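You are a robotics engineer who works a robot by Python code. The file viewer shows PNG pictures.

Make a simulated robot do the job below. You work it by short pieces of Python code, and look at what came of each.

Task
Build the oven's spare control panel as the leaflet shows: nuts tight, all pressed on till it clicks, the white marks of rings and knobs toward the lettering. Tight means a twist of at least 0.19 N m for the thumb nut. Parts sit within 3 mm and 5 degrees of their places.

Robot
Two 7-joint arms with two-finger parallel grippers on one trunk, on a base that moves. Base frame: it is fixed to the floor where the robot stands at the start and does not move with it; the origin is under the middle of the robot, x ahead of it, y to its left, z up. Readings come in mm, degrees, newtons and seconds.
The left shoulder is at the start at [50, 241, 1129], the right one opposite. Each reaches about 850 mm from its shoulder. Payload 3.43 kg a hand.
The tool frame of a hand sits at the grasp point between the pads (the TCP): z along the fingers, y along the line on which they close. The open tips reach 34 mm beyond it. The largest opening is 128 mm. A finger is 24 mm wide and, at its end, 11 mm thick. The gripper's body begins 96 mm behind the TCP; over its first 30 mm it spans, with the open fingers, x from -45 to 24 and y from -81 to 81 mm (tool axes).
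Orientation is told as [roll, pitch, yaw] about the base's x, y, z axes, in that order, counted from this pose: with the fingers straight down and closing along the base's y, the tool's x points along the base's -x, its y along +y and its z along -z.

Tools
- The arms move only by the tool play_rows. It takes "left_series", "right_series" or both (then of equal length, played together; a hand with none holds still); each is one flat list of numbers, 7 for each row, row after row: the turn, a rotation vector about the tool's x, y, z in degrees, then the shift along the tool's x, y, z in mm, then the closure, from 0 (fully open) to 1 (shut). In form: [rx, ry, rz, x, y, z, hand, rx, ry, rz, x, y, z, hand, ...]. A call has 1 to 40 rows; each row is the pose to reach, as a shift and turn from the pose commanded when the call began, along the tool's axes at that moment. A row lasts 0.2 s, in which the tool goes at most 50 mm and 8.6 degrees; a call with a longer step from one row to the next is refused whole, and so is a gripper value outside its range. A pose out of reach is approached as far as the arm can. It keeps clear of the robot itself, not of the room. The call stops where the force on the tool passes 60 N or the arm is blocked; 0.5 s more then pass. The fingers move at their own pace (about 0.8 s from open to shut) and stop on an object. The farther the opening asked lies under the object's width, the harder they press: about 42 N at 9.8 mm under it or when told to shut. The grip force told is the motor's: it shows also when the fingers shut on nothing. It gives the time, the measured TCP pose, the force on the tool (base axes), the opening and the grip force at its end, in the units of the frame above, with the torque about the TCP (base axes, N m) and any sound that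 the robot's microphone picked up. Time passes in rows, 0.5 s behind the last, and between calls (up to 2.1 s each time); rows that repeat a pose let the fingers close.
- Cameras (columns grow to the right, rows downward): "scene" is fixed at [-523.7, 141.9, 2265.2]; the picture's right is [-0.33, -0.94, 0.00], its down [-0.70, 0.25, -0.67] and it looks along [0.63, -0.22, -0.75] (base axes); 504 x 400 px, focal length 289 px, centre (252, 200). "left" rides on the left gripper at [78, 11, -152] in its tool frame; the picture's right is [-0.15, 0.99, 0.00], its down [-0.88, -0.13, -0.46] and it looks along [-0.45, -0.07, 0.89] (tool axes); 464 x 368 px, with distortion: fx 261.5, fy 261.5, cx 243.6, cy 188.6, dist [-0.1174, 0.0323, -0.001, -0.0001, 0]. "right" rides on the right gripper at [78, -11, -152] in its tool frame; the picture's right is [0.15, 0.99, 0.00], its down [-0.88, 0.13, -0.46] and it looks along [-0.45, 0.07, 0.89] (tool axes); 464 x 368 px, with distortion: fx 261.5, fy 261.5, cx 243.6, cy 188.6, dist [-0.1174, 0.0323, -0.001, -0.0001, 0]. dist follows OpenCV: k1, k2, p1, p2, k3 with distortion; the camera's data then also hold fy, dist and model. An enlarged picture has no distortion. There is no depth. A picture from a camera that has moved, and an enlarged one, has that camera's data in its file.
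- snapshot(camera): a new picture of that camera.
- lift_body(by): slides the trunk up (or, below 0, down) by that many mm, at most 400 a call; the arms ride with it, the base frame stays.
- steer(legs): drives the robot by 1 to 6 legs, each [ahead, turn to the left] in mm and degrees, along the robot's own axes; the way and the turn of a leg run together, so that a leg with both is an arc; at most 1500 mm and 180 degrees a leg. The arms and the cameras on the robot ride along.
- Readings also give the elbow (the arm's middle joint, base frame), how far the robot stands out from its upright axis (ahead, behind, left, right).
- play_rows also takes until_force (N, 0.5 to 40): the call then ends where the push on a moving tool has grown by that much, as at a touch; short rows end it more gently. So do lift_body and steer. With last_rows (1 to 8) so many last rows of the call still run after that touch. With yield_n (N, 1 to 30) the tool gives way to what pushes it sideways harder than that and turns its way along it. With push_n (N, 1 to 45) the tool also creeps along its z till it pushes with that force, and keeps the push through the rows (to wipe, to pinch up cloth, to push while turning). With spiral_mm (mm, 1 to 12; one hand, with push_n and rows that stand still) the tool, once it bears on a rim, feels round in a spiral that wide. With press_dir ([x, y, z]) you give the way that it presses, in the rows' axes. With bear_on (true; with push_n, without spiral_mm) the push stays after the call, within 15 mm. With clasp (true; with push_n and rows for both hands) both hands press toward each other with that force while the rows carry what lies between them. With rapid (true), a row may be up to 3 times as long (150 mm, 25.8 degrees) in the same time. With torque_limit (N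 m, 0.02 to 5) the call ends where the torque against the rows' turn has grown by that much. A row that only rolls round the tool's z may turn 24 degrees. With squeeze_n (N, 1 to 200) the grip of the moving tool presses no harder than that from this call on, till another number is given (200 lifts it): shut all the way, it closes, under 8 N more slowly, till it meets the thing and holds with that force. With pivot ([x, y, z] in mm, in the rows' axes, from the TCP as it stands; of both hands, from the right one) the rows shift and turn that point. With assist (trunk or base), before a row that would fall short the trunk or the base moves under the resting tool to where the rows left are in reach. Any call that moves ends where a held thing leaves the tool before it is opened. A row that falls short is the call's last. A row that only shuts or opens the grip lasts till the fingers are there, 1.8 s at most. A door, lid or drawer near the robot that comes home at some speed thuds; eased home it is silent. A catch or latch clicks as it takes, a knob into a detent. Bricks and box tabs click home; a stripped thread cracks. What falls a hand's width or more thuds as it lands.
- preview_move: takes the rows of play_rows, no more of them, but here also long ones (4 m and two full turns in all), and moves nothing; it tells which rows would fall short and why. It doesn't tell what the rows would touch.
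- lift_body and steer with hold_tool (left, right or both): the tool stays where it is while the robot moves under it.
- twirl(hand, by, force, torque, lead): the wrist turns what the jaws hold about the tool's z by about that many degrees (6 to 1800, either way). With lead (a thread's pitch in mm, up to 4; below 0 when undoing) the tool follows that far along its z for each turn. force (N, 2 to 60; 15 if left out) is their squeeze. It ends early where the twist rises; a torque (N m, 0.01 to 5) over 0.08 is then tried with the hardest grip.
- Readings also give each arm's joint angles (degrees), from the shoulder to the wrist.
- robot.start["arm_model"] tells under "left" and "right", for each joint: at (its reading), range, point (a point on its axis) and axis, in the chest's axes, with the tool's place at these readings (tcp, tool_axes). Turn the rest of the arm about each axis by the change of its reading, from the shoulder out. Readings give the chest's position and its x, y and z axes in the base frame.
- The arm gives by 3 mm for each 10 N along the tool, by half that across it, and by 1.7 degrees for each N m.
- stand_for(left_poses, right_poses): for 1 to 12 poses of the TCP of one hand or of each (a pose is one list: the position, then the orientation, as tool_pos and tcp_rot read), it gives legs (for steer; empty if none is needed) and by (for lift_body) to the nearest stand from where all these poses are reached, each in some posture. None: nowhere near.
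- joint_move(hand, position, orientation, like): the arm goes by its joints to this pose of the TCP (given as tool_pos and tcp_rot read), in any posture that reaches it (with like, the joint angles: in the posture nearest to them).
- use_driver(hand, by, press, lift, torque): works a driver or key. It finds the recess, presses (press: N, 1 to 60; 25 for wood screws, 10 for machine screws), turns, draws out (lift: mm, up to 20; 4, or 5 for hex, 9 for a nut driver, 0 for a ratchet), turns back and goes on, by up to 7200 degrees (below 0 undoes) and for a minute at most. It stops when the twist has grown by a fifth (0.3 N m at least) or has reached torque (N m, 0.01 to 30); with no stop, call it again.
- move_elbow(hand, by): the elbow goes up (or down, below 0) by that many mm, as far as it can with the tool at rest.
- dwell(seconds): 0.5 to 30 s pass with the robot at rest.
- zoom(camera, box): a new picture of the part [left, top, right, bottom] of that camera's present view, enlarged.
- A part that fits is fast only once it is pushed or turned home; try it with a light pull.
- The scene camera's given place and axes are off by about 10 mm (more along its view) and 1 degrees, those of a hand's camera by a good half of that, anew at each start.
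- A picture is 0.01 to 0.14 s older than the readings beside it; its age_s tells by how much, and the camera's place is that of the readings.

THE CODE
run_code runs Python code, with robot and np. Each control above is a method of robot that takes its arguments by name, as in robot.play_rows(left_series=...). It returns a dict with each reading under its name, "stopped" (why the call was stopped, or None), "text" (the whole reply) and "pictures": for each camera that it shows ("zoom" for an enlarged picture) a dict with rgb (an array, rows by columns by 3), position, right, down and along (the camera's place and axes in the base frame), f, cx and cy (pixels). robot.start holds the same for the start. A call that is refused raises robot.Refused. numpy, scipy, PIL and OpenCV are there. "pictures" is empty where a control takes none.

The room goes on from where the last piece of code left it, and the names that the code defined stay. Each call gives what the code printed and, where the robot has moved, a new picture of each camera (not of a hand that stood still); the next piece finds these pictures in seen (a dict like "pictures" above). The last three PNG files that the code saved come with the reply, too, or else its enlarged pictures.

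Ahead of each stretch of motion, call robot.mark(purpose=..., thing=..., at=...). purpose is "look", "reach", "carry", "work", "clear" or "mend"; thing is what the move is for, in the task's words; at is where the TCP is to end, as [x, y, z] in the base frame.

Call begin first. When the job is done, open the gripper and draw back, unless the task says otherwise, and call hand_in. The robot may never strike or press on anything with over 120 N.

Request:
begin()

```text
The code runs in /workdir/runs/start0.
time: 0.0
left_tool_pos: [399.5, 372.5, 1114.4]
left_tcp_rot: [0.0, 0.0, 0.1]
left_wrist_force: [0.6, 0.4, 0.2]
left_moment: [0.02, -0.02, -0.02]
left_opening: 127.9
left_grip_force: 0.1
left_joint angles: [-15.1, 128.5, 29.3, 97.0, 128.0, -93.9, 23.6]
left_elbow: [119.3, 476.2, 1316.3]
right_tool_pos: [372.2, -14.2, 1127.6]
right_tcp_rot: [0.2, 0.0, 0.0]
right_wrist_force: [0.5, 0.2, 0.7]
right_moment: [0.0, -0.01, 0.0]
right_opening: 127.9
right_grip_force: 0.1
right_joint angles: [111.4, 12.2, -71.6, 90.2, -67.4, 111.4, -94.2]
right_elbow: [332.3, -292.3, 1248.5]
trunk travel left (down, up): [-300.0, 101.0]
robot x, y, heading: [1.2, -1.1, 0.1]
stands out: [444.0, 280.0, 550.0, 351.0]
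chest position: [0.3, -1.2, 1128.8]
chest axes: [[1.0, 0.0, 0.0], [0.0, 1.0, 0.0], [0.0, 0.0, 1.0]]
at 0 s; pictures: scene, right, left
```

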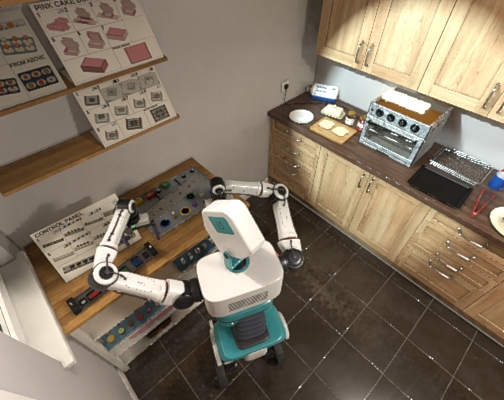

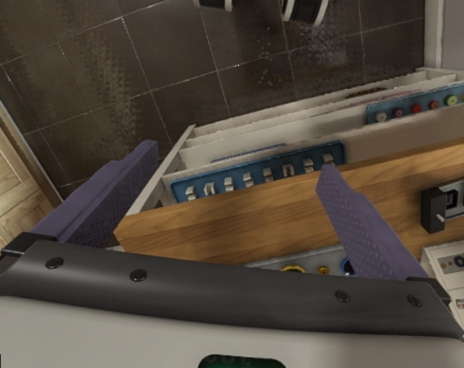

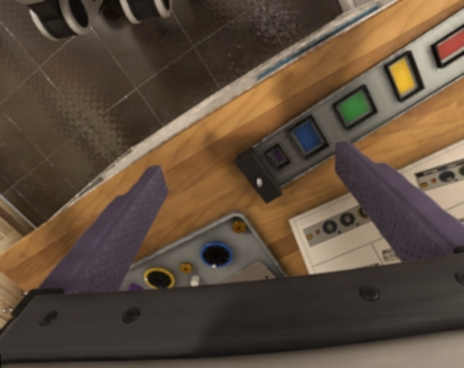

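```python
from PIL import Image
import os
print(robot.start.keys())
for k,v in robot.start['pictures'].items():
    print(k,{a:b for a,b in v.items() if a!='rgb'})
r=robot.zoom(camera='scene',box=[20,150,230,330])
print({a:b for a,b in r['pictures']['zoom'].items() if a!='rgb'}, r['pictures']['zoom']['rgb'].shape)
r=robot.zoom(camera='scene',box=[25,185,135,285])
r=robot.zoom(camera='scene',box=[120,155,220,245])
print(r['text'])
```

```text
dict_keys(['stopped', 'text', 'time', 'left_tool_pos', 'left_tcp_rot', 'left_wrist_force', 'left_moment', 'left_opening', 'left_grip_force', 'left_joint angles', 'left_elbow', 'right_tool_pos', 'right_tcp_rot', 'right_wrist_force', 'right_moment', 'right_opening', 'right_grip_force', 'right_joint angles', 'right_elbow', 'trunk travel left (down, up)', 'robot x, y, heading', 'stands out', 'chest position', 'chest axes', 'pictures', 'arm_model'])
scene {'position': array([-523.7,  141.9, 2265.2]), 'right': array([-0.3302, -0.9439,  0.    ]), 'down': array([-0.7042,  0.2463, -0.6659]), 'along': array([ 0.6286, -0.2199, -0.746 ]), 'f': 289.4, 'cx': 252.0, 'cy': 200.0, 'age_s': 0.042}
right {'position': array([ 295.7,  -24.3, 1278.6]), 'right': array([-0.1471,  0.9892,  0.0012]), 'down': array([0.8803, 0.1304, 0.4562]), 'along': array([ 0.451 ,  0.0682, -0.8899]), 'f': 261.5, 'cx': 243.6, 'cy': 188.6, 'fy': 261.5, 'dist': array([-1.174e-01,  3.230e-02, -1.000e-03, -1.000e-04,  0.000e+00]), 'model': 'radial', 'age_s': 0.03}
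left {'position': array([ 322. ,  385. , 1266.5]), 'right': array([0.1443, 0.9895, 0.    ]), 'down': array([ 0.8797, -0.1284,  0.4579]), 'along': array([ 0.4531, -0.066 , -0.889 ]), 'f': 261.5, 'cx': 243.6, 'cy': 188.6, 'fy': 261.5, 'dist': array([-1.174e-01,  3.230e-02, -1.000e-03, -1.000e-04,  0.000e+00]), 'model': 'radial', 'age_s': 0.05}
{'position': array([-523.7,  141.9, 2265.2]), 'right': array([-0.3302, -0.9439,  0.    ]), 'down': array([-0.7042,  0.2463, -0.6659]), 'along': array([ 0.6286, -0.2199, -0.746 ]), 'f': 643.2, 'cx': 534.2, 'cy': 111.1, 'age_s': 0.042} (400, 504, 3)
4.44 times; it has an f, cx and cy of its own
at 0 s; pictures: 002_zoom.png, 003_zoom.png, 004_zoom.png
```

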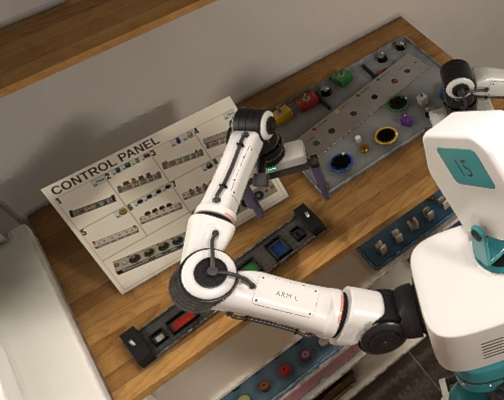

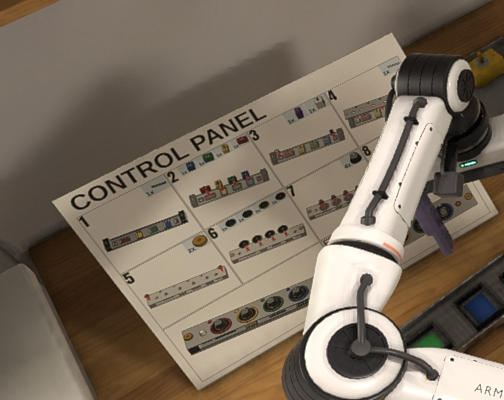

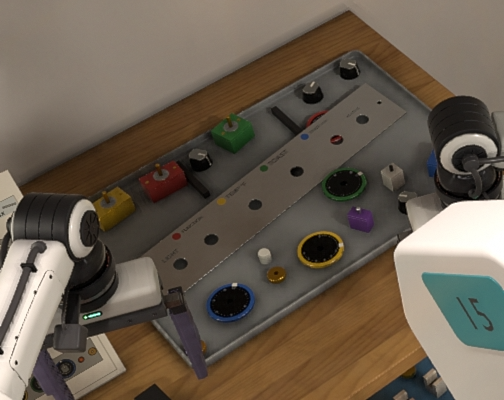

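```python
def zoom(cam,box,name=None,up=2):
    r=robot.zoom(camera=cam,box=box)
    p=r['pictures']['zoom']
    if name:
        im=Image.fromarray(p['rgb'])
        im=im.resize((int(im.width*up),int(im.height*up)),Image.LANCZOS)
        im.save(name+'.png')
    return p
za=zoom('scene',[35,210,110,270],'a')
zb=zoom('scene',[65,190,135,245],'b')
zc=zoom('scene',[45,235,125,285],'c')
```

```text
at 0 s; pictures: a.png, b.png, c.png
```

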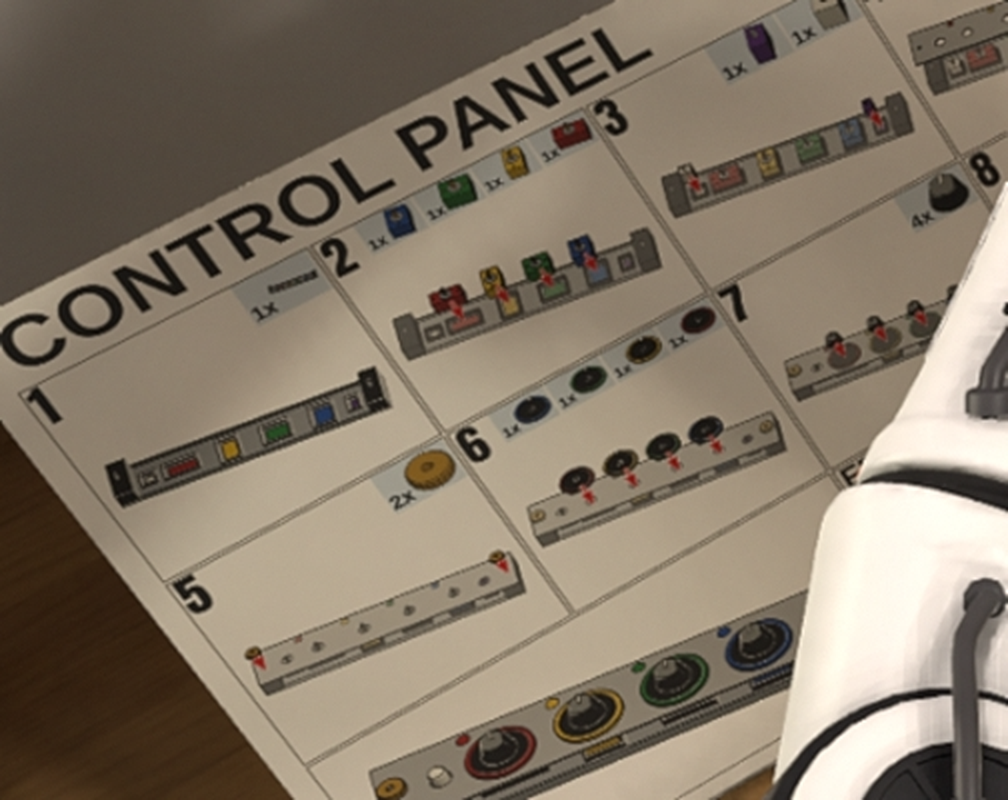

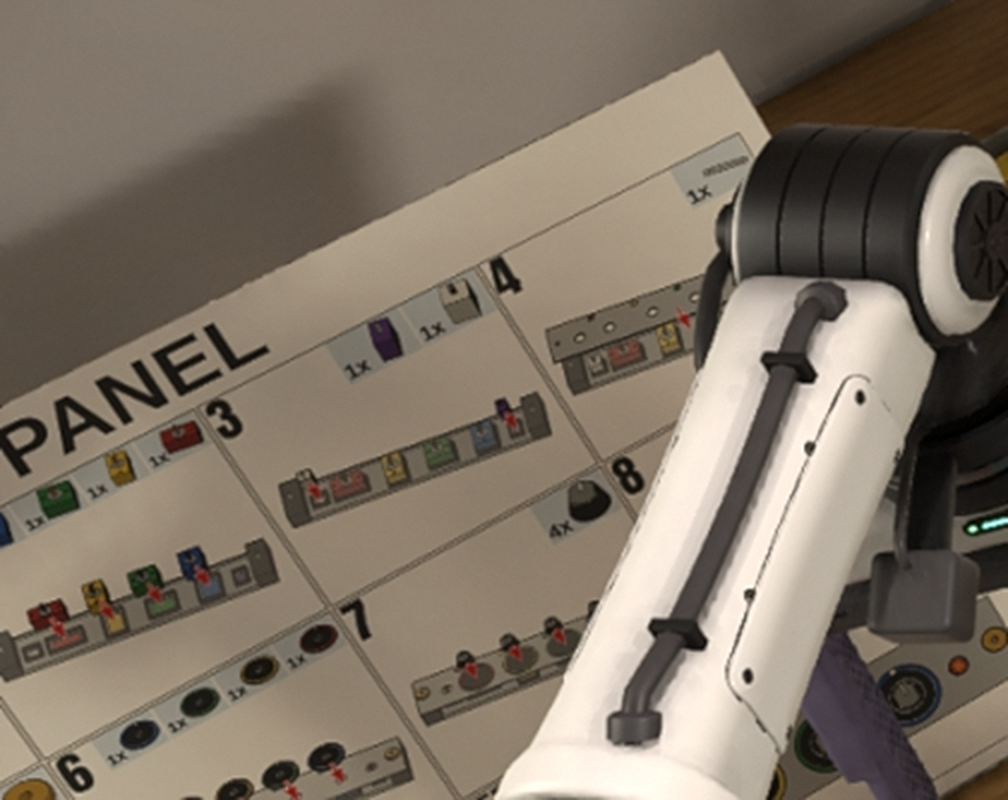

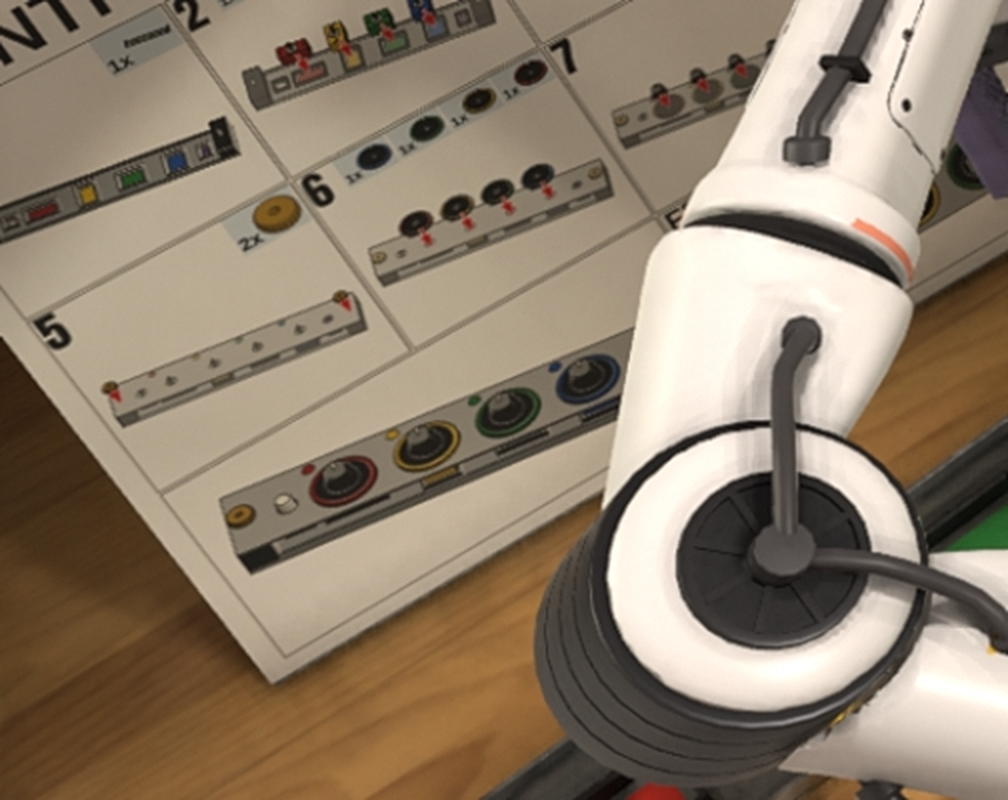

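```python
za=zoom('scene',[150,160,220,220],'a')
zb=zoom('scene',[125,185,205,245],'b')
zc=zoom('scene',[60,235,165,320],'c')
```

```text
at 0 s; pictures: a.png, b.png, c.png
```

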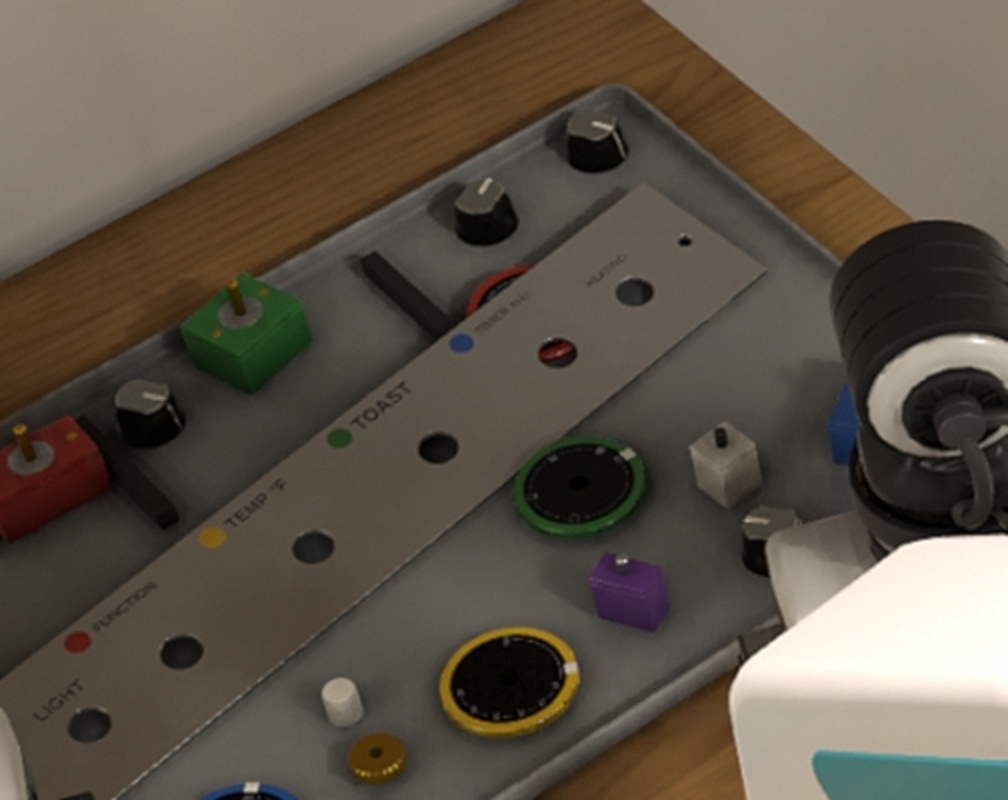

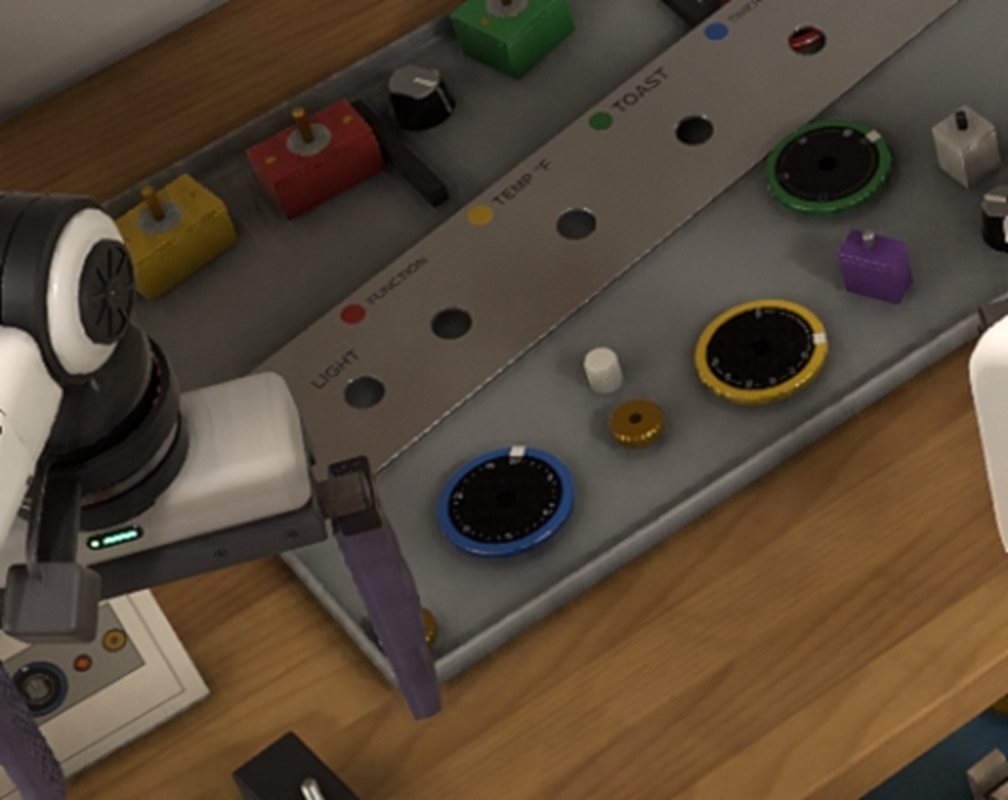

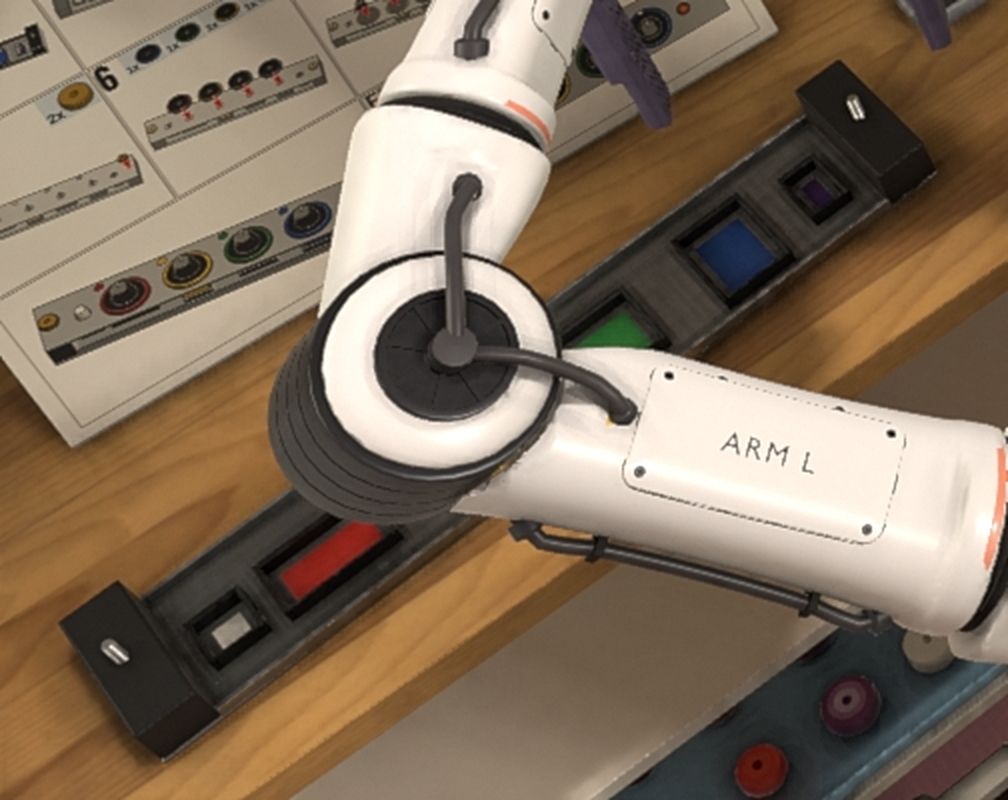

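```python
la=zoom('left',[230,0,464,210],'a')
lb=zoom('left',[110,190,310,310],'b')
lc=zoom('left',[280,130,464,290],'c')
```

```text
at 0 s; pictures: a.png, b.png, c.png
```

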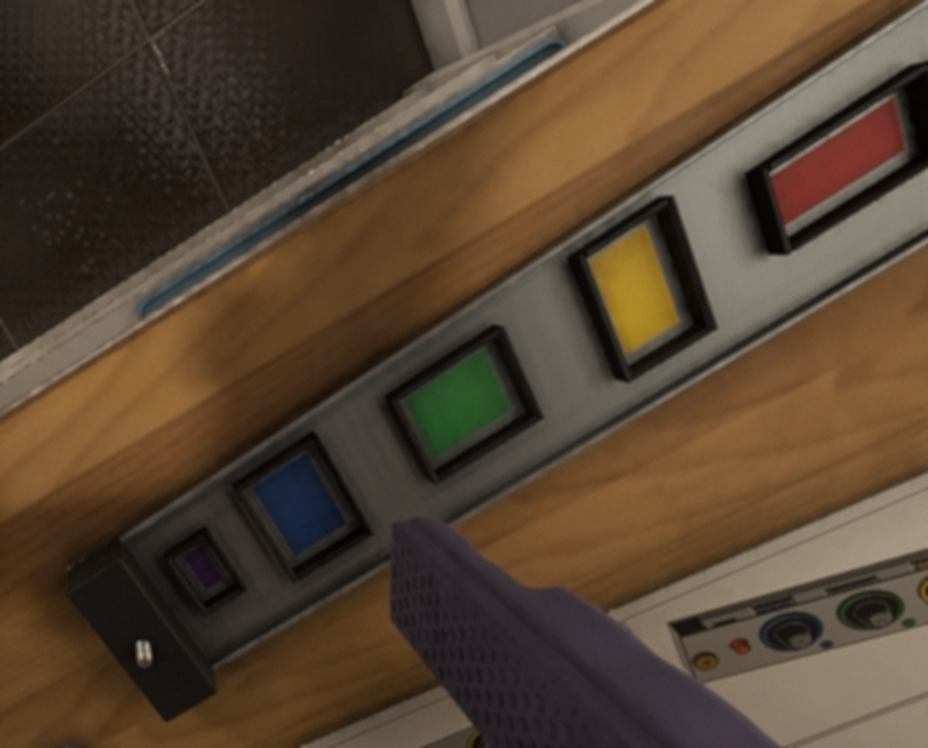

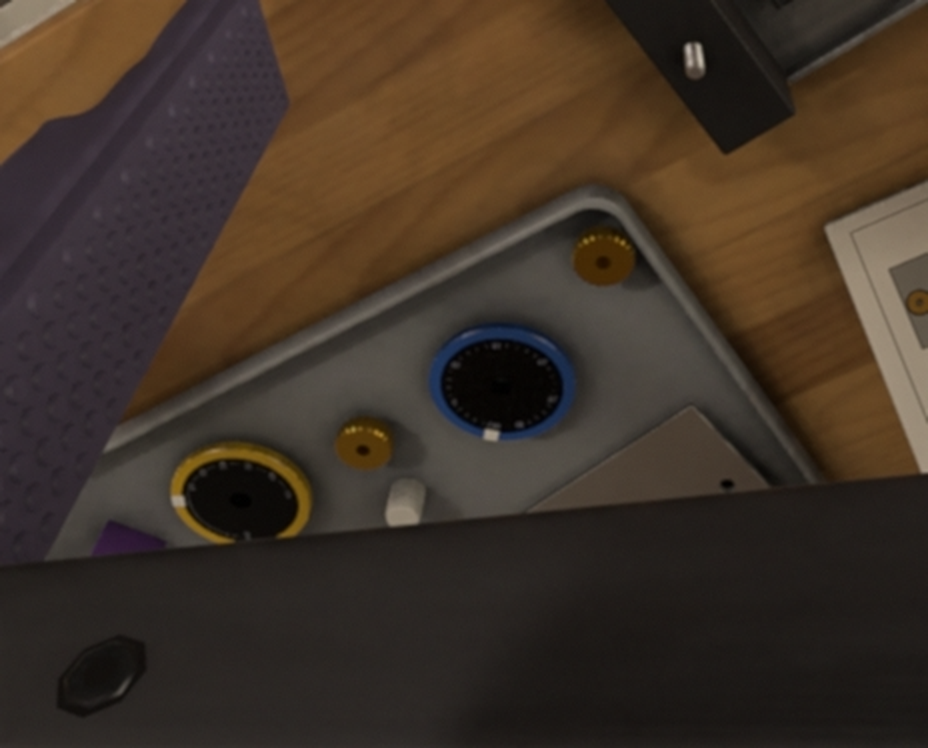

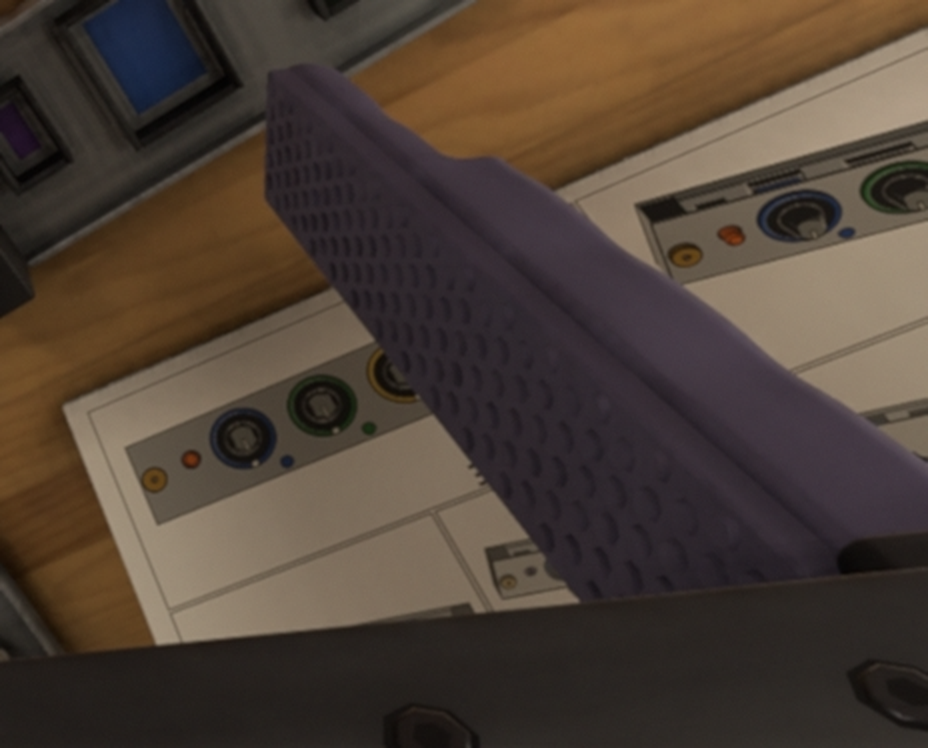

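```python
import cv2
from scipy.spatial.transform import Rotation as Rot
np.set_printoptions(precision=1,suppress=True,linewidth=160)
def ray(p,u,v):
    fx=p['f']; fy=p.get('fy',fx)
    if p.get('dist') is not None:
        K=np.array([[fx,0,p['cx']],[0,fy,p['cy']],[0,0,1.]])
        x,y=cv2.undistortPointsIter(np.array([[[u,v]]],float),K,np.array(p['dist'],float),None,None,(3,100,1e-9))[0,0]
    else:
        x=(u-p['cx'])/fx; y=(v-p['cy'])/fy
    d=x*np.array(p['right'])+y*np.array(p['down'])+np.array(p['along'])
    return np.array(p['position'],float), d/np.linalg.norm(d)
def onz(p,u,v,z):
    o,d=ray(p,u,v); return o+d*(z-o[2])/d[2]
def tri(*obs):
    A=np.zeros((3,3));b=np.zeros(3);rs=[]
    for p,u,v in obs:
        o,d=ray(p,u,v); M=np.eye(3)-np.outer(d,d); A+=M;b+=M@o;rs.append((o,M))
    X=np.linalg.solve(A,b)
    return X,np.array([np.linalg.norm(M@(X-o)) for o,M in rs])
def proj(p,X):
    X=np.atleast_2d(X)-np.array(p['position'])
    z=X@np.array(p['along']); x=X@np.array(p['right'])/z; y=X@np.array(p['down'])/z
    if p.get('dist') is not None:
        k1,k2,p1,p2,k3=p['dist']; r2=x*x+y*y; g=1+k1*r2+k2*r2**2+k3*r2**3
        x,y=x*g+2*p1*x*y+p2*(r2+2*x*x), y*g+p1*(r2+2*y*y)+2*p2*x*y
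    return np.c_[p['f']*x+p['cx'],p.get('fy',p['f'])*y+p['cy']]
pts={'stud':((zc,852/2,101/2),(lb,693/2,66/2)),
 'bluering':((zb,505/2,498/2),(lb,501/2,385/2)),
 'nut':((zb,635/2,418/2),(lb,363/2,450/2)),
 'yring':((zb,761/2,348/2),(lb,240/2,499/2)),
 'bluepad':((zc,733/2,254/2),(la,300/2,505/2)),
 'leafcorner':((zb,208/2,691/2),(lb,825/2,226/2)),
 'platecorner':((zb,378/2,471/2),(lb,693/2,407/2)),
 'postcorner':((zc,840/2,61/2),(lb,726/2,152/2))}
for k,v in pts.items(): print(k,*tri(*v))
print(robot.start['arm_model'])
```

```text
stud [507.2 386.7 887. ] [4.9 4.9]
bluering [641.4 285.4 889.1] [4.8 4.8]
nut [667.2 219.5 891.2] [4.4 4.4]
yring [695.1 154.2 884.9] [3.7 3.7]
bluepad [462.6 477.9 826.4] [1.5 1.5]
leafcorner [621.5 435.9 830.8] [6.3 6.3]
platecorner [774.7 356.9 774. ] [2.6 2.6]
postcorner [558.3 395.1 862.9] [5.6 5.6]
{'left': {'at': [-15.09, 128.51, 29.34, 96.98, 127.98, -93.93, 23.57], 'range': [[-66.0, 170.0], [-23.0, 147.0], [-147.0, 147.0], [2.0, 144.0], [-164.0, 164.0], [-115.0, 115.0], [-172.0, 172.0]], 'point': [[50.0, 176.8, 0.0], [50.0, 241.2, 0.0], [65.1, 313.9, 55.9], [119.1, 477.6, 189.2], [212.4, 454.2, 208.1], [399.0, 373.1, 222.3], [399.1, 373.1, 167.3]], 'axis': [[0.0, -1.0, 0.0], [0.9655, 0.0, -0.2603], [-0.1621, -0.7825, -0.6011], [0.2955, 0.5427, -0.7862], [-0.9148, 0.3979, -0.0692], [-0.3988, -0.917, -0.0003], [-0.0007, 0.0, 1.0]], 'slides': [False, False, False, False, False, False, False], 'tcp': [399.2, 373.1, -13.7], 'tool_axes': [[-1.0, -0.0012, -0.0007], [-0.0012, 1.0, 0.0], [0.0007, 0.0, -1.0]]}, 'right': {'at': [111.44, 12.19, -71.59, 90.18, -67.36, 111.4, -94.19], 'range': [[-66.0, 170.0], [-23.0, 147.0], [-147.0, 147.0], [2.0, 144.0], [-164.0, 164.0], [-115.0, 115.0], [-172.0, 172.0]], 'point': [[50.0, -176.7, 0.0], [50.0, -241.1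, 0.0], [134.6, -260.8, 33.2], [333.5, -288.1, 118.1], [358.2, -203.1, 160.4], [372.1, -13.8, 235.1], [372.1, -13.7, 180.1]], 'axis': [[0.0, -1.0, 0.0], [0.3655, 0.0, -0.9308], [0.9098, -0.2111, 0.3573], [-0.4089, -0.3087, 0.8588], [0.0682, 0.9281, 0.366], [-0.9973, 0.0734, -0.0002], [0.0003, 0.0012, -1.0]], 'slides': [False, False, False, False, False, False, False], 'tcp': [372.2, -13.5, -0.9], 'tool_axes': [[-1.0, 0.0002, -0.0002], [0.0002, 1.0, 0.0012], [0.0003, 0.0012, -1.0]]}}
at 0 s; pictures: none, as the robot has not moved
```

```python
ra=zoom('right',[230,220,400,310],'a')
rb=zoom('right',[370,150,464,290],'b')
```

```text
at 0 s; pictures: a.png, b.png
```

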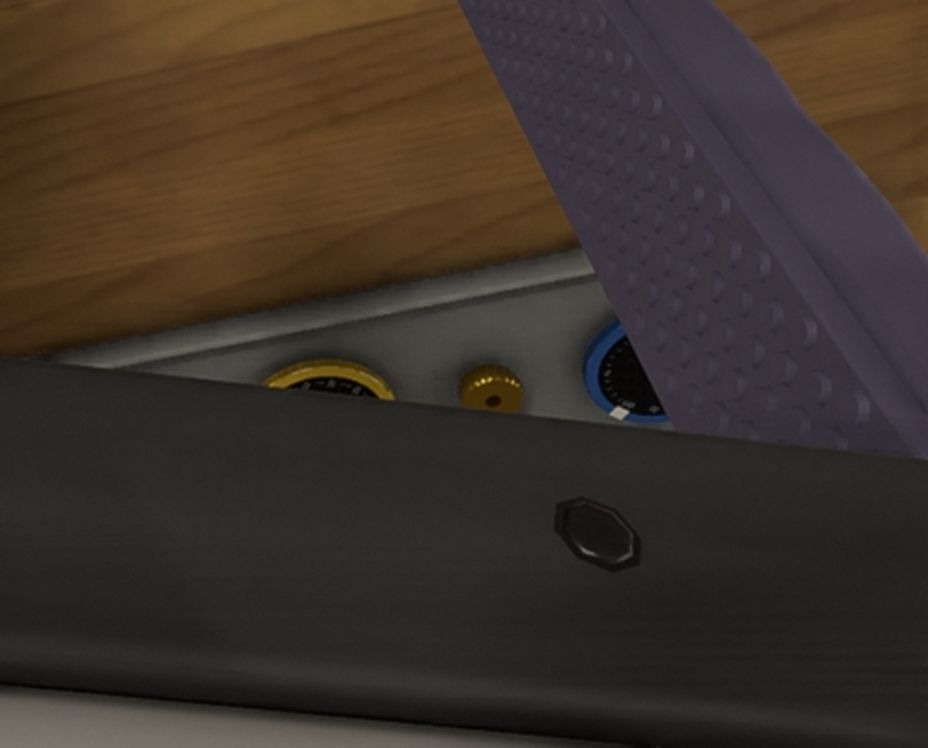

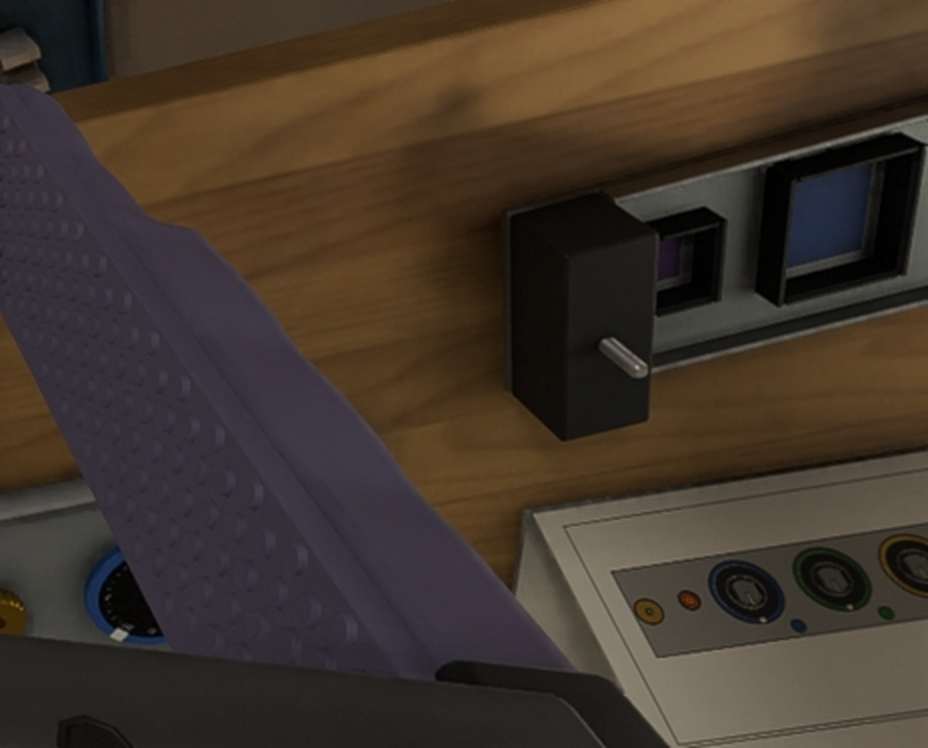

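```python
pts={'studtip':((rb,641/2,368/2),(lb,695/2,72/2)),
'studbase':((rb,606/2,346/2),(lb,693/2,48/2)),
 'nut':((ra,492/2,401/2),(lb,363/2,450/2)),
 'bluemark':((ra,619/2,413/2),(lb,491/2,434/2)),
 'leafcorner':((rb,526/2,510/2),(lb,825/2,226/2)),
 'postcorner':((rb,565/2,440/2),(lb,726/2,152/2)),
 'postcorner2':((rb,648/2,420/2),(lb,794/2,113/2)),
 'postcorner3':((rb,568/2,256/2),(la,69/2,592/2)),
 'bluesock1':((rb,779/2,306/2),(la,297/2,577/2)),
 'bluesock2':((rb,906/2,272/2),(la,369/2,533/2)),
 'bluesock3':((rb,925/2,144/2),(la,316/2,433/2)),
 'bluepad1':((rb,863/2,251/2),(la,343/2,526/2)),
 'bluepad2':((rb,873/2,163/2),(la,305/2,455/2)),
 }
for k,v in pts.items(): print(k,*tri(*v))
```

```text
studtip [501.9 383.6 901.4] [3.7 3.7]
studbase [502.5 383.9 883.9] [2.3 2.3]
nut [686.6 210.8 869.7] [5. 5.]
bluemark [690.3 269.  864.5] [5. 5.]
leafcorner [608.1 430.  849.4] [5.2 5.2]
postcorner [546.8 391.2 883.5] [3.5 3.5]
postcorner2 [533.6 418.3 883.3] [3.6 3.6]
postcorner3 [469.1 351.5 883.5] [2.5 2.5]
bluesock1 [488.3 467.  858.3] [2. 2.]
bluesock2 [467.2 502.6 861.6] [3.3 3.3]
bluesock3 [416.1 478.2 859.9] [1.8 1.8]
bluepad1 [464.8 492.2 852.4] [3.4 3.4]
bluepad2 [428.3 474.6 850.9] [1.5 1.5]
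at 0 s; pictures: none, as the robot has not moved
```

```python
def ortho(p,z,c,ang,size,res,name=None,grid=None):
    # view from above: image right = u axis, image up = v axis; ang = heading of image-up in base frame
    a=np.radians(ang); up=np.array([np.cos(a),np.sin(a)]); rt=np.array([np.sin(a),-np.cos(a)])
    W,H=int(size[0]*res),int(size[1]*res)
    uu,vv=np.meshgrid((np.arange(W)-W/2)/res,-(np.arange(H)-H/2)/res)
    X=np.stack([c[0]+uu*rt[0]+vv*up[0],c[1]+uu*rt[1]+vv*up[1],np.full_like(uu,z)],-1).reshape(-1,3)
    q=proj(p,X).reshape(H,W,2).astype(np.float32)
    im=cv2.remap(p['rgb'],q[...,0],q[...,1],cv2.INTER_CUBIC)
    if name: Image.fromarray(im).save(name+'.png')
    return im
s1=zoom('scene',[120,155,220,245]); s2=zoom('scene',[60,235,165,320])
for k,(u,v) in {'Lstud':(113/2,650/2),'Rstud':(852/2,101/2)}.items(): print(k,onz(s2,u,v,887))
for k,(u,v) in {'green':(232,125),'red':(160,175),'yellow':(110,203),'knob1':(348,65),'knob2':(311,88),'knob3':(200,155),'white':(392,172),'purple':(361,213),'blue':(436,160),'knob4':(406,196)}.items(): print(k,onz(s1,u,v,880))
for k,(u,v) in {'plateA':(365,83),'plateB':(407,111),'plateC':(177,298),'trayA':(355,50),'trayB':(197,368),'desk':(351,10)}.items(): print(k,onz(s1,u,v,865))
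s0=zoom('scene',[10,150,230,340])
for k,(u,v) in {'deskFL':(133,385),'deskFR':(420,195)}.items(): print(k,onz(s0,u,v,850))
ortho(s0,855,(620,400),26,(1300,800),0.8,'a');
```

```text
Lstud [290.2 784.  887. ]
Rstud [503.3 390.3 887. ]
green [981.3 235.6 880. ]
red [911.4 350.2 880. ]
yellow [878.9 424.1 880. ]
knob1 [1056.7   41.9  880. ]
knob2 [1023.2  107.2  880. ]
knob3 [933.2 289.6 880. ]
white [804.7  27.2 880. ]
purple [740.6  86.7 880. ]
blue [807.1 -39.9 880. ]
knob4 [751.4  18.5 880. ]
plateA [1023.1   23.8  865. ]
plateB [938.8 -24.7 865. ]
plateC [685.  355.1 865. ]
trayA [1105.9   22.9  865. ]
trayB [559.3 343.7 865. ]
desk [1207.5    8.9  865. ]
deskFL [176.6 825.5 850. ]
deskFR [456.3 119.5 850. ]
at 0 s; pictures: a.png
```

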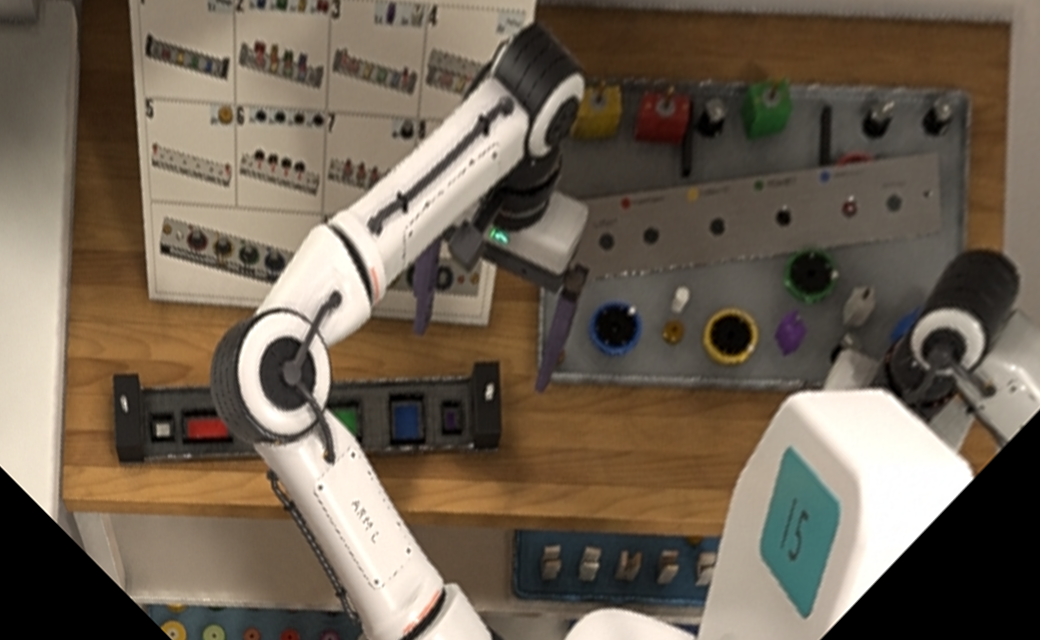

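```python
sb=zoom('scene',[170,280,320,400],'a')
sd=zoom('scene',[0,230,220,400],'b')
for name,P in {'yellow':[879,424,880],'red':[911,350,880],'green':[981,236,880],'knob1':[1057,42,880],'blue':[807,-40,880],'Lstud':[290,784,900],'Rstud':[503,390,900]}.items():
    for h in ['left','right']:
        try:
            r=robot.stand_for(**{h+'_poses':[P+[0,0,25]]})
            print(name,h,r['text'])
        except Exception as e: print(name,h,e)
```

```text
yellow left legs: [[225.0, 0.0], [0.0, -30.0]]
by: 0.0
yellow right legs: [[0.0, 45.0], [212.1, 0.0], [0.0, 45.0]]
by: 0.0
red left legs: [[225.0, 0.0], [0.0, -30.0]]
by: 0.0
red right legs: [[225.0, 0.0], [0.0, 90.0]]
by: 0.0
green left legs: [[0.0, -24.8], [1073.8, 0.0], [0.0, 24.8]]
by: 0.0
green right legs: [[225.0, 0.0], [0.0, 90.0]]
by: 0.0
knob1 left legs: [[0.0, -38.7], [960.5, 0.0], [0.0, 38.7]]
by: 0.0
knob1 right legs: [[0.0, -36.9], [375.0, 0.0], [0.0, 126.9]]
by: 0.0
blue left legs: [[0.0, -36.9], [375.0, 0.0], [0.0, 36.9]]
by: 0.0
blue right legs: [[225.0, 0.0], [0.0, 30.0]]
by: 0.0
Lstud left legs: [[0.0, -90.0], [-150.0, 0.0], [0.0, 90.0]]
by: 0.0
Lstud right legs: [[0.0, -90.0], [-375.0, 0.0], [0.0, 150.0]]
by: 0.0
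Rstud left legs: []
by: 0.0
Rstud right legs: [[0.0, 76.0], [309.2, 0.0], [0.0, -61.0]]
by: 0.0
at 0 s; pictures: scene, a.png, b.png
```

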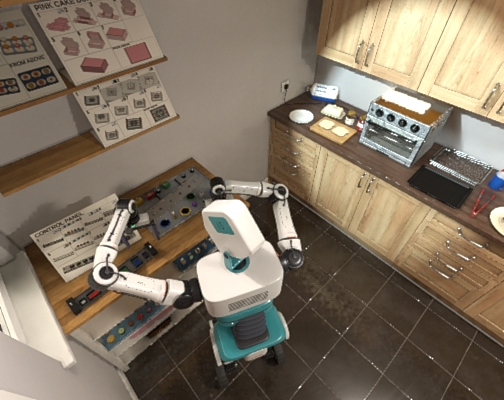

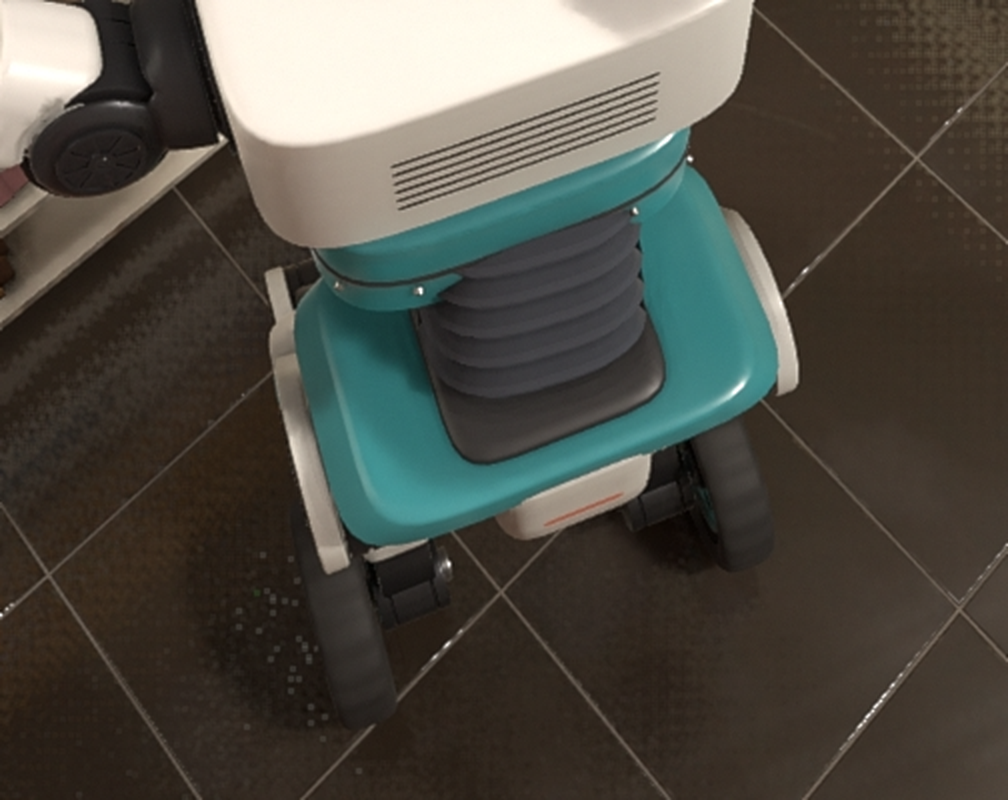

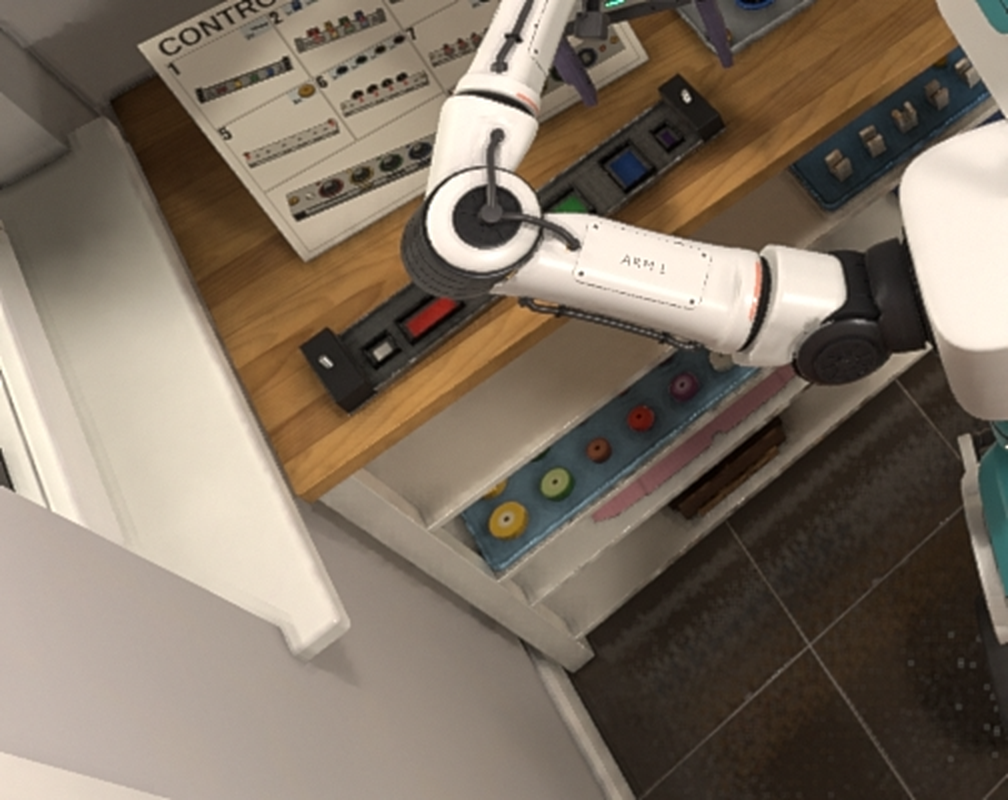

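```python
DA=np.radians(24.)
def nt(P): 
    P=np.asarray(P); return np.array([P[0]*np.cos(DA)+P[1]*np.sin(DA),-P[0]*np.sin(DA)+P[1]*np.cos(DA),P[2]])
for k,(u,v,z) in {'Lwheel rear':(362,722,100),'Lwheel outer':(300,560,150),'Rwheel rear':(750,570,100),'Rwheel outer':(772,520,130),'Lfender rear':(335,570,270),'Lfender front':(272,270,270),'Rfender rear':(790,392,270),'tail':(580,520,200),'teal RL':(370,535,350),'teal RR':(775,390,350),'chestRL':(245,140,1200),'shelf':(224,138,60)}.items(): 
    P=onz(sb,u/2,v/2,z);print(k,P,nt(P))
for k,(u,v,z) in {'desk FL top':(297,492,850),'desk F mid':(760,178,850),'desk F r':(940,58,850),'desk BL':(112,100,850),'shelf foot':(572,672,0),'shelf foot2':(593,655,0),'shelf bottom r':(925,347,60),'shelf bottom l':(590,637,60),'skirt':(612,800,0),'sill':(345,612,1000),'sill2':(105,118,1000),'tray':(828,208,700),'tray2':(500,570,450)}.items(): 
    P=onz(sd,u/2,v/2,z);print(k,P,nt(P))
se=zoom('scene',[150,60,400,260],'a')
sf=zoom('scene',[0,0,200,200],'b')
```

```text
Lwheel rear [-151.5  201.8  100. ] [-56.3 245.9 100. ]
Lwheel outer [-10.7 221.5 150. ] [ 80.3 206.7 150. ]
Rwheel rear [-155.1 -197.4  100. ] [-222.  -117.3  100. ]
Rwheel outer [-126.7 -230.9  130. ] [-209.7 -159.4  130. ]
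Lfender rear [-58.3 188.7 270. ] [ 23.4 196.1 270. ]
Lfender front [223.2 178.8 270. ] [276.7  72.6 270. ]
Rfender rear [ -55.7 -268.   270. ] [-159.9 -222.2  270. ]
tail [-78.6 -43.9 200. ] [-89.7  -8.1 200. ]
teal RL [-60.5 150.2 350. ] [  5.8 161.8 350. ]
teal RR [ -68.2 -239.1  350. ] [-159.6 -190.7  350. ]
chestRL [ -49.9  158.8 1200. ] [  19.   165.4 1200. ]
shelf [467.5 199.6  60. ] [508.3  -7.9  60. ]
desk FL top [174.9 819.6 850. ] [493.1 677.7 850. ]
desk F mid [379.6 325.  850. ] [479.  142.6 850. ]
desk F r [477.   82.9 850. ] [ 469.5 -118.3  850. ]
desk BL [ 756.8 1073.2  850. ] [1127.9  672.7  850. ]
shelf foot [180.5 818.8   0. ] [497.9 674.7   0. ]
shelf foot2 [193.4 787.8   0. ] [497.1 641.    0. ]
shelf bottom r [467.  208.6  60. ] [511.4   0.7  60. ]
shelf bottom l [200.2 773.3  60. ] [497.4 625.1  60. ]
skirt [ -3.4 774.    0. ] [311.7 708.4   0. ]
sill [ -19.1  701.4 1000. ] [ 267.8  648.6 1000. ]
sill2 [ 597.6  978.  1000. ] [ 943.7  650.4 1000. ]
tray [402.2 267.3 700. ] [476.1  80.7 700. ]
tray2 [187.1 763.6 450. ] [481.5 621.5 450. ]
at 0 s; pictures: a.png, b.png
```

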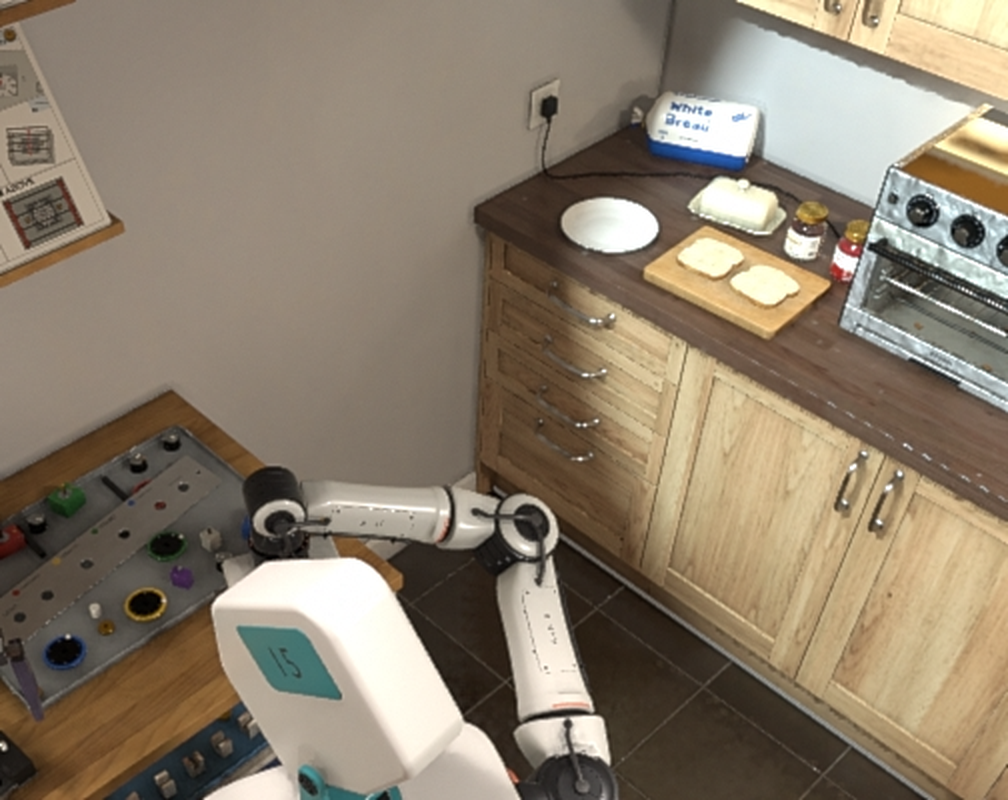

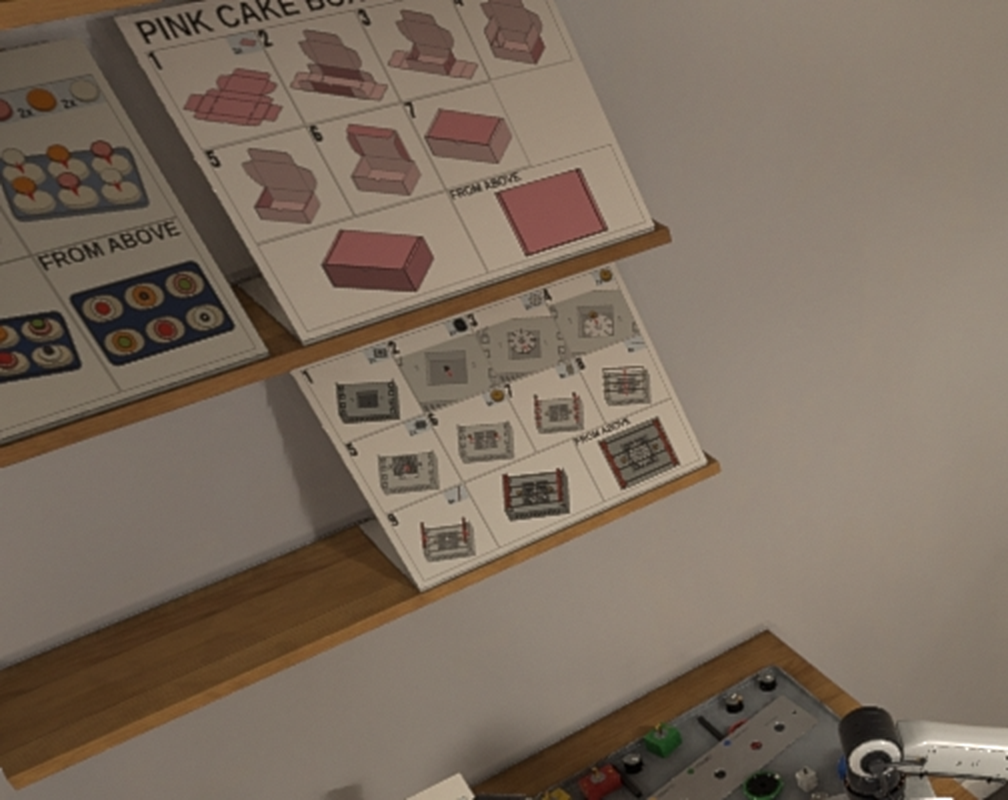

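```python
from scipy.optimize import least_squares
AM=robot.start['arm_model']
def fk(hand,q,full=False):
    m=AM[hand]; R=np.eye(3); p=np.zeros(3); pts=[]
    for i in range(7):
        a=np.array(m['axis'][i]);a=a/np.linalg.norm(a); c=np.array(m['point'][i])
        pts.append(R@c+p)
        Ri=Rot.from_rotvec(a*np.radians(q[i]-m['at'][i])).as_matrix()
        p=p+R@(c-Ri@c); R=R@Ri
    T=R@np.array(m['tcp'])+p; A=R@np.array(m['tool_axes']).T
    return (T,A,np.array(pts)) if full else (T,A)
R0=np.diag([-1.,1,-1])
def Rrpy(rpy): return Rot.from_euler('xyz',rpy,degrees=True).as_matrix()@R0
def rpyR(R): return Rot.from_matrix(R@R0.T).as_euler('xyz',degrees=True)
print(fk('right',[0,0,0,2,0,0,0],True))
print(fk('right',[0,90,0,2,0,0,0],True))
a=zoom('right',[170,0,350,60],'a'); b=zoom('left',[0,0,200,70],'b')
# wall shelf height
def onplane(p,u,v,nrm,dist):
    o,d=ray(p,u,v); return o+d*(dist-o@nrm)/(d@nrm)
nv=np.array([np.cos(DA),np.sin(DA),0])
print('wall shelf back',nt(onplane(sf,365/2,522/2,nv,1125)),nt(onplane(sf,10/2,668/2,nv,1130)))
zs=onplane(sf,365/2,522/2,nv,1125)[2]
print('front',nt(onz(sf,718/2,460/2,zs)),nt(onz(sf,15/2,775/2,zs)))
```

```text
(array([  68.7, -241.1, -846.5]), array([[-1., -0.,  0.],
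       [-0.,  1.,  0.],
       [-0.,  0., -1.]]), array([[  50. , -176.7,    0. ],
       [  50. , -241.1,    0. ],
       [  50. , -241.2,  -93. ],
       [  70. , -241.2, -310.1],
       [  53.4, -241.1, -406.7],
       [  60.4, -241.1, -610.6],
       [  62.3, -241.1, -665.6]]))
(array([   68.7, -1087.6,     0. ]), array([[-1., -0.,  0.],
       [-0.,  0., -1.],
       [ 0., -1., -0.]]), array([[  50. , -176.7,    0. ],
       [  50. , -241.1,    0. ],
       [  50. , -334.1,    0.1],
       [  70. , -551.2,    0.1],
       [  53.4, -647.8,    0. ],
       [  60.5, -851.7,    0. ],
       [  62.3, -906.7,    0. ]]))
wall shelf back [1125.    70.9 1355.6] [1130.   496.2 1351.9]
front [ 927.8 -358.7 1355.6] [ 927.7  537.5 1355.6]
at 0 s; pictures: a.png, b.png
```

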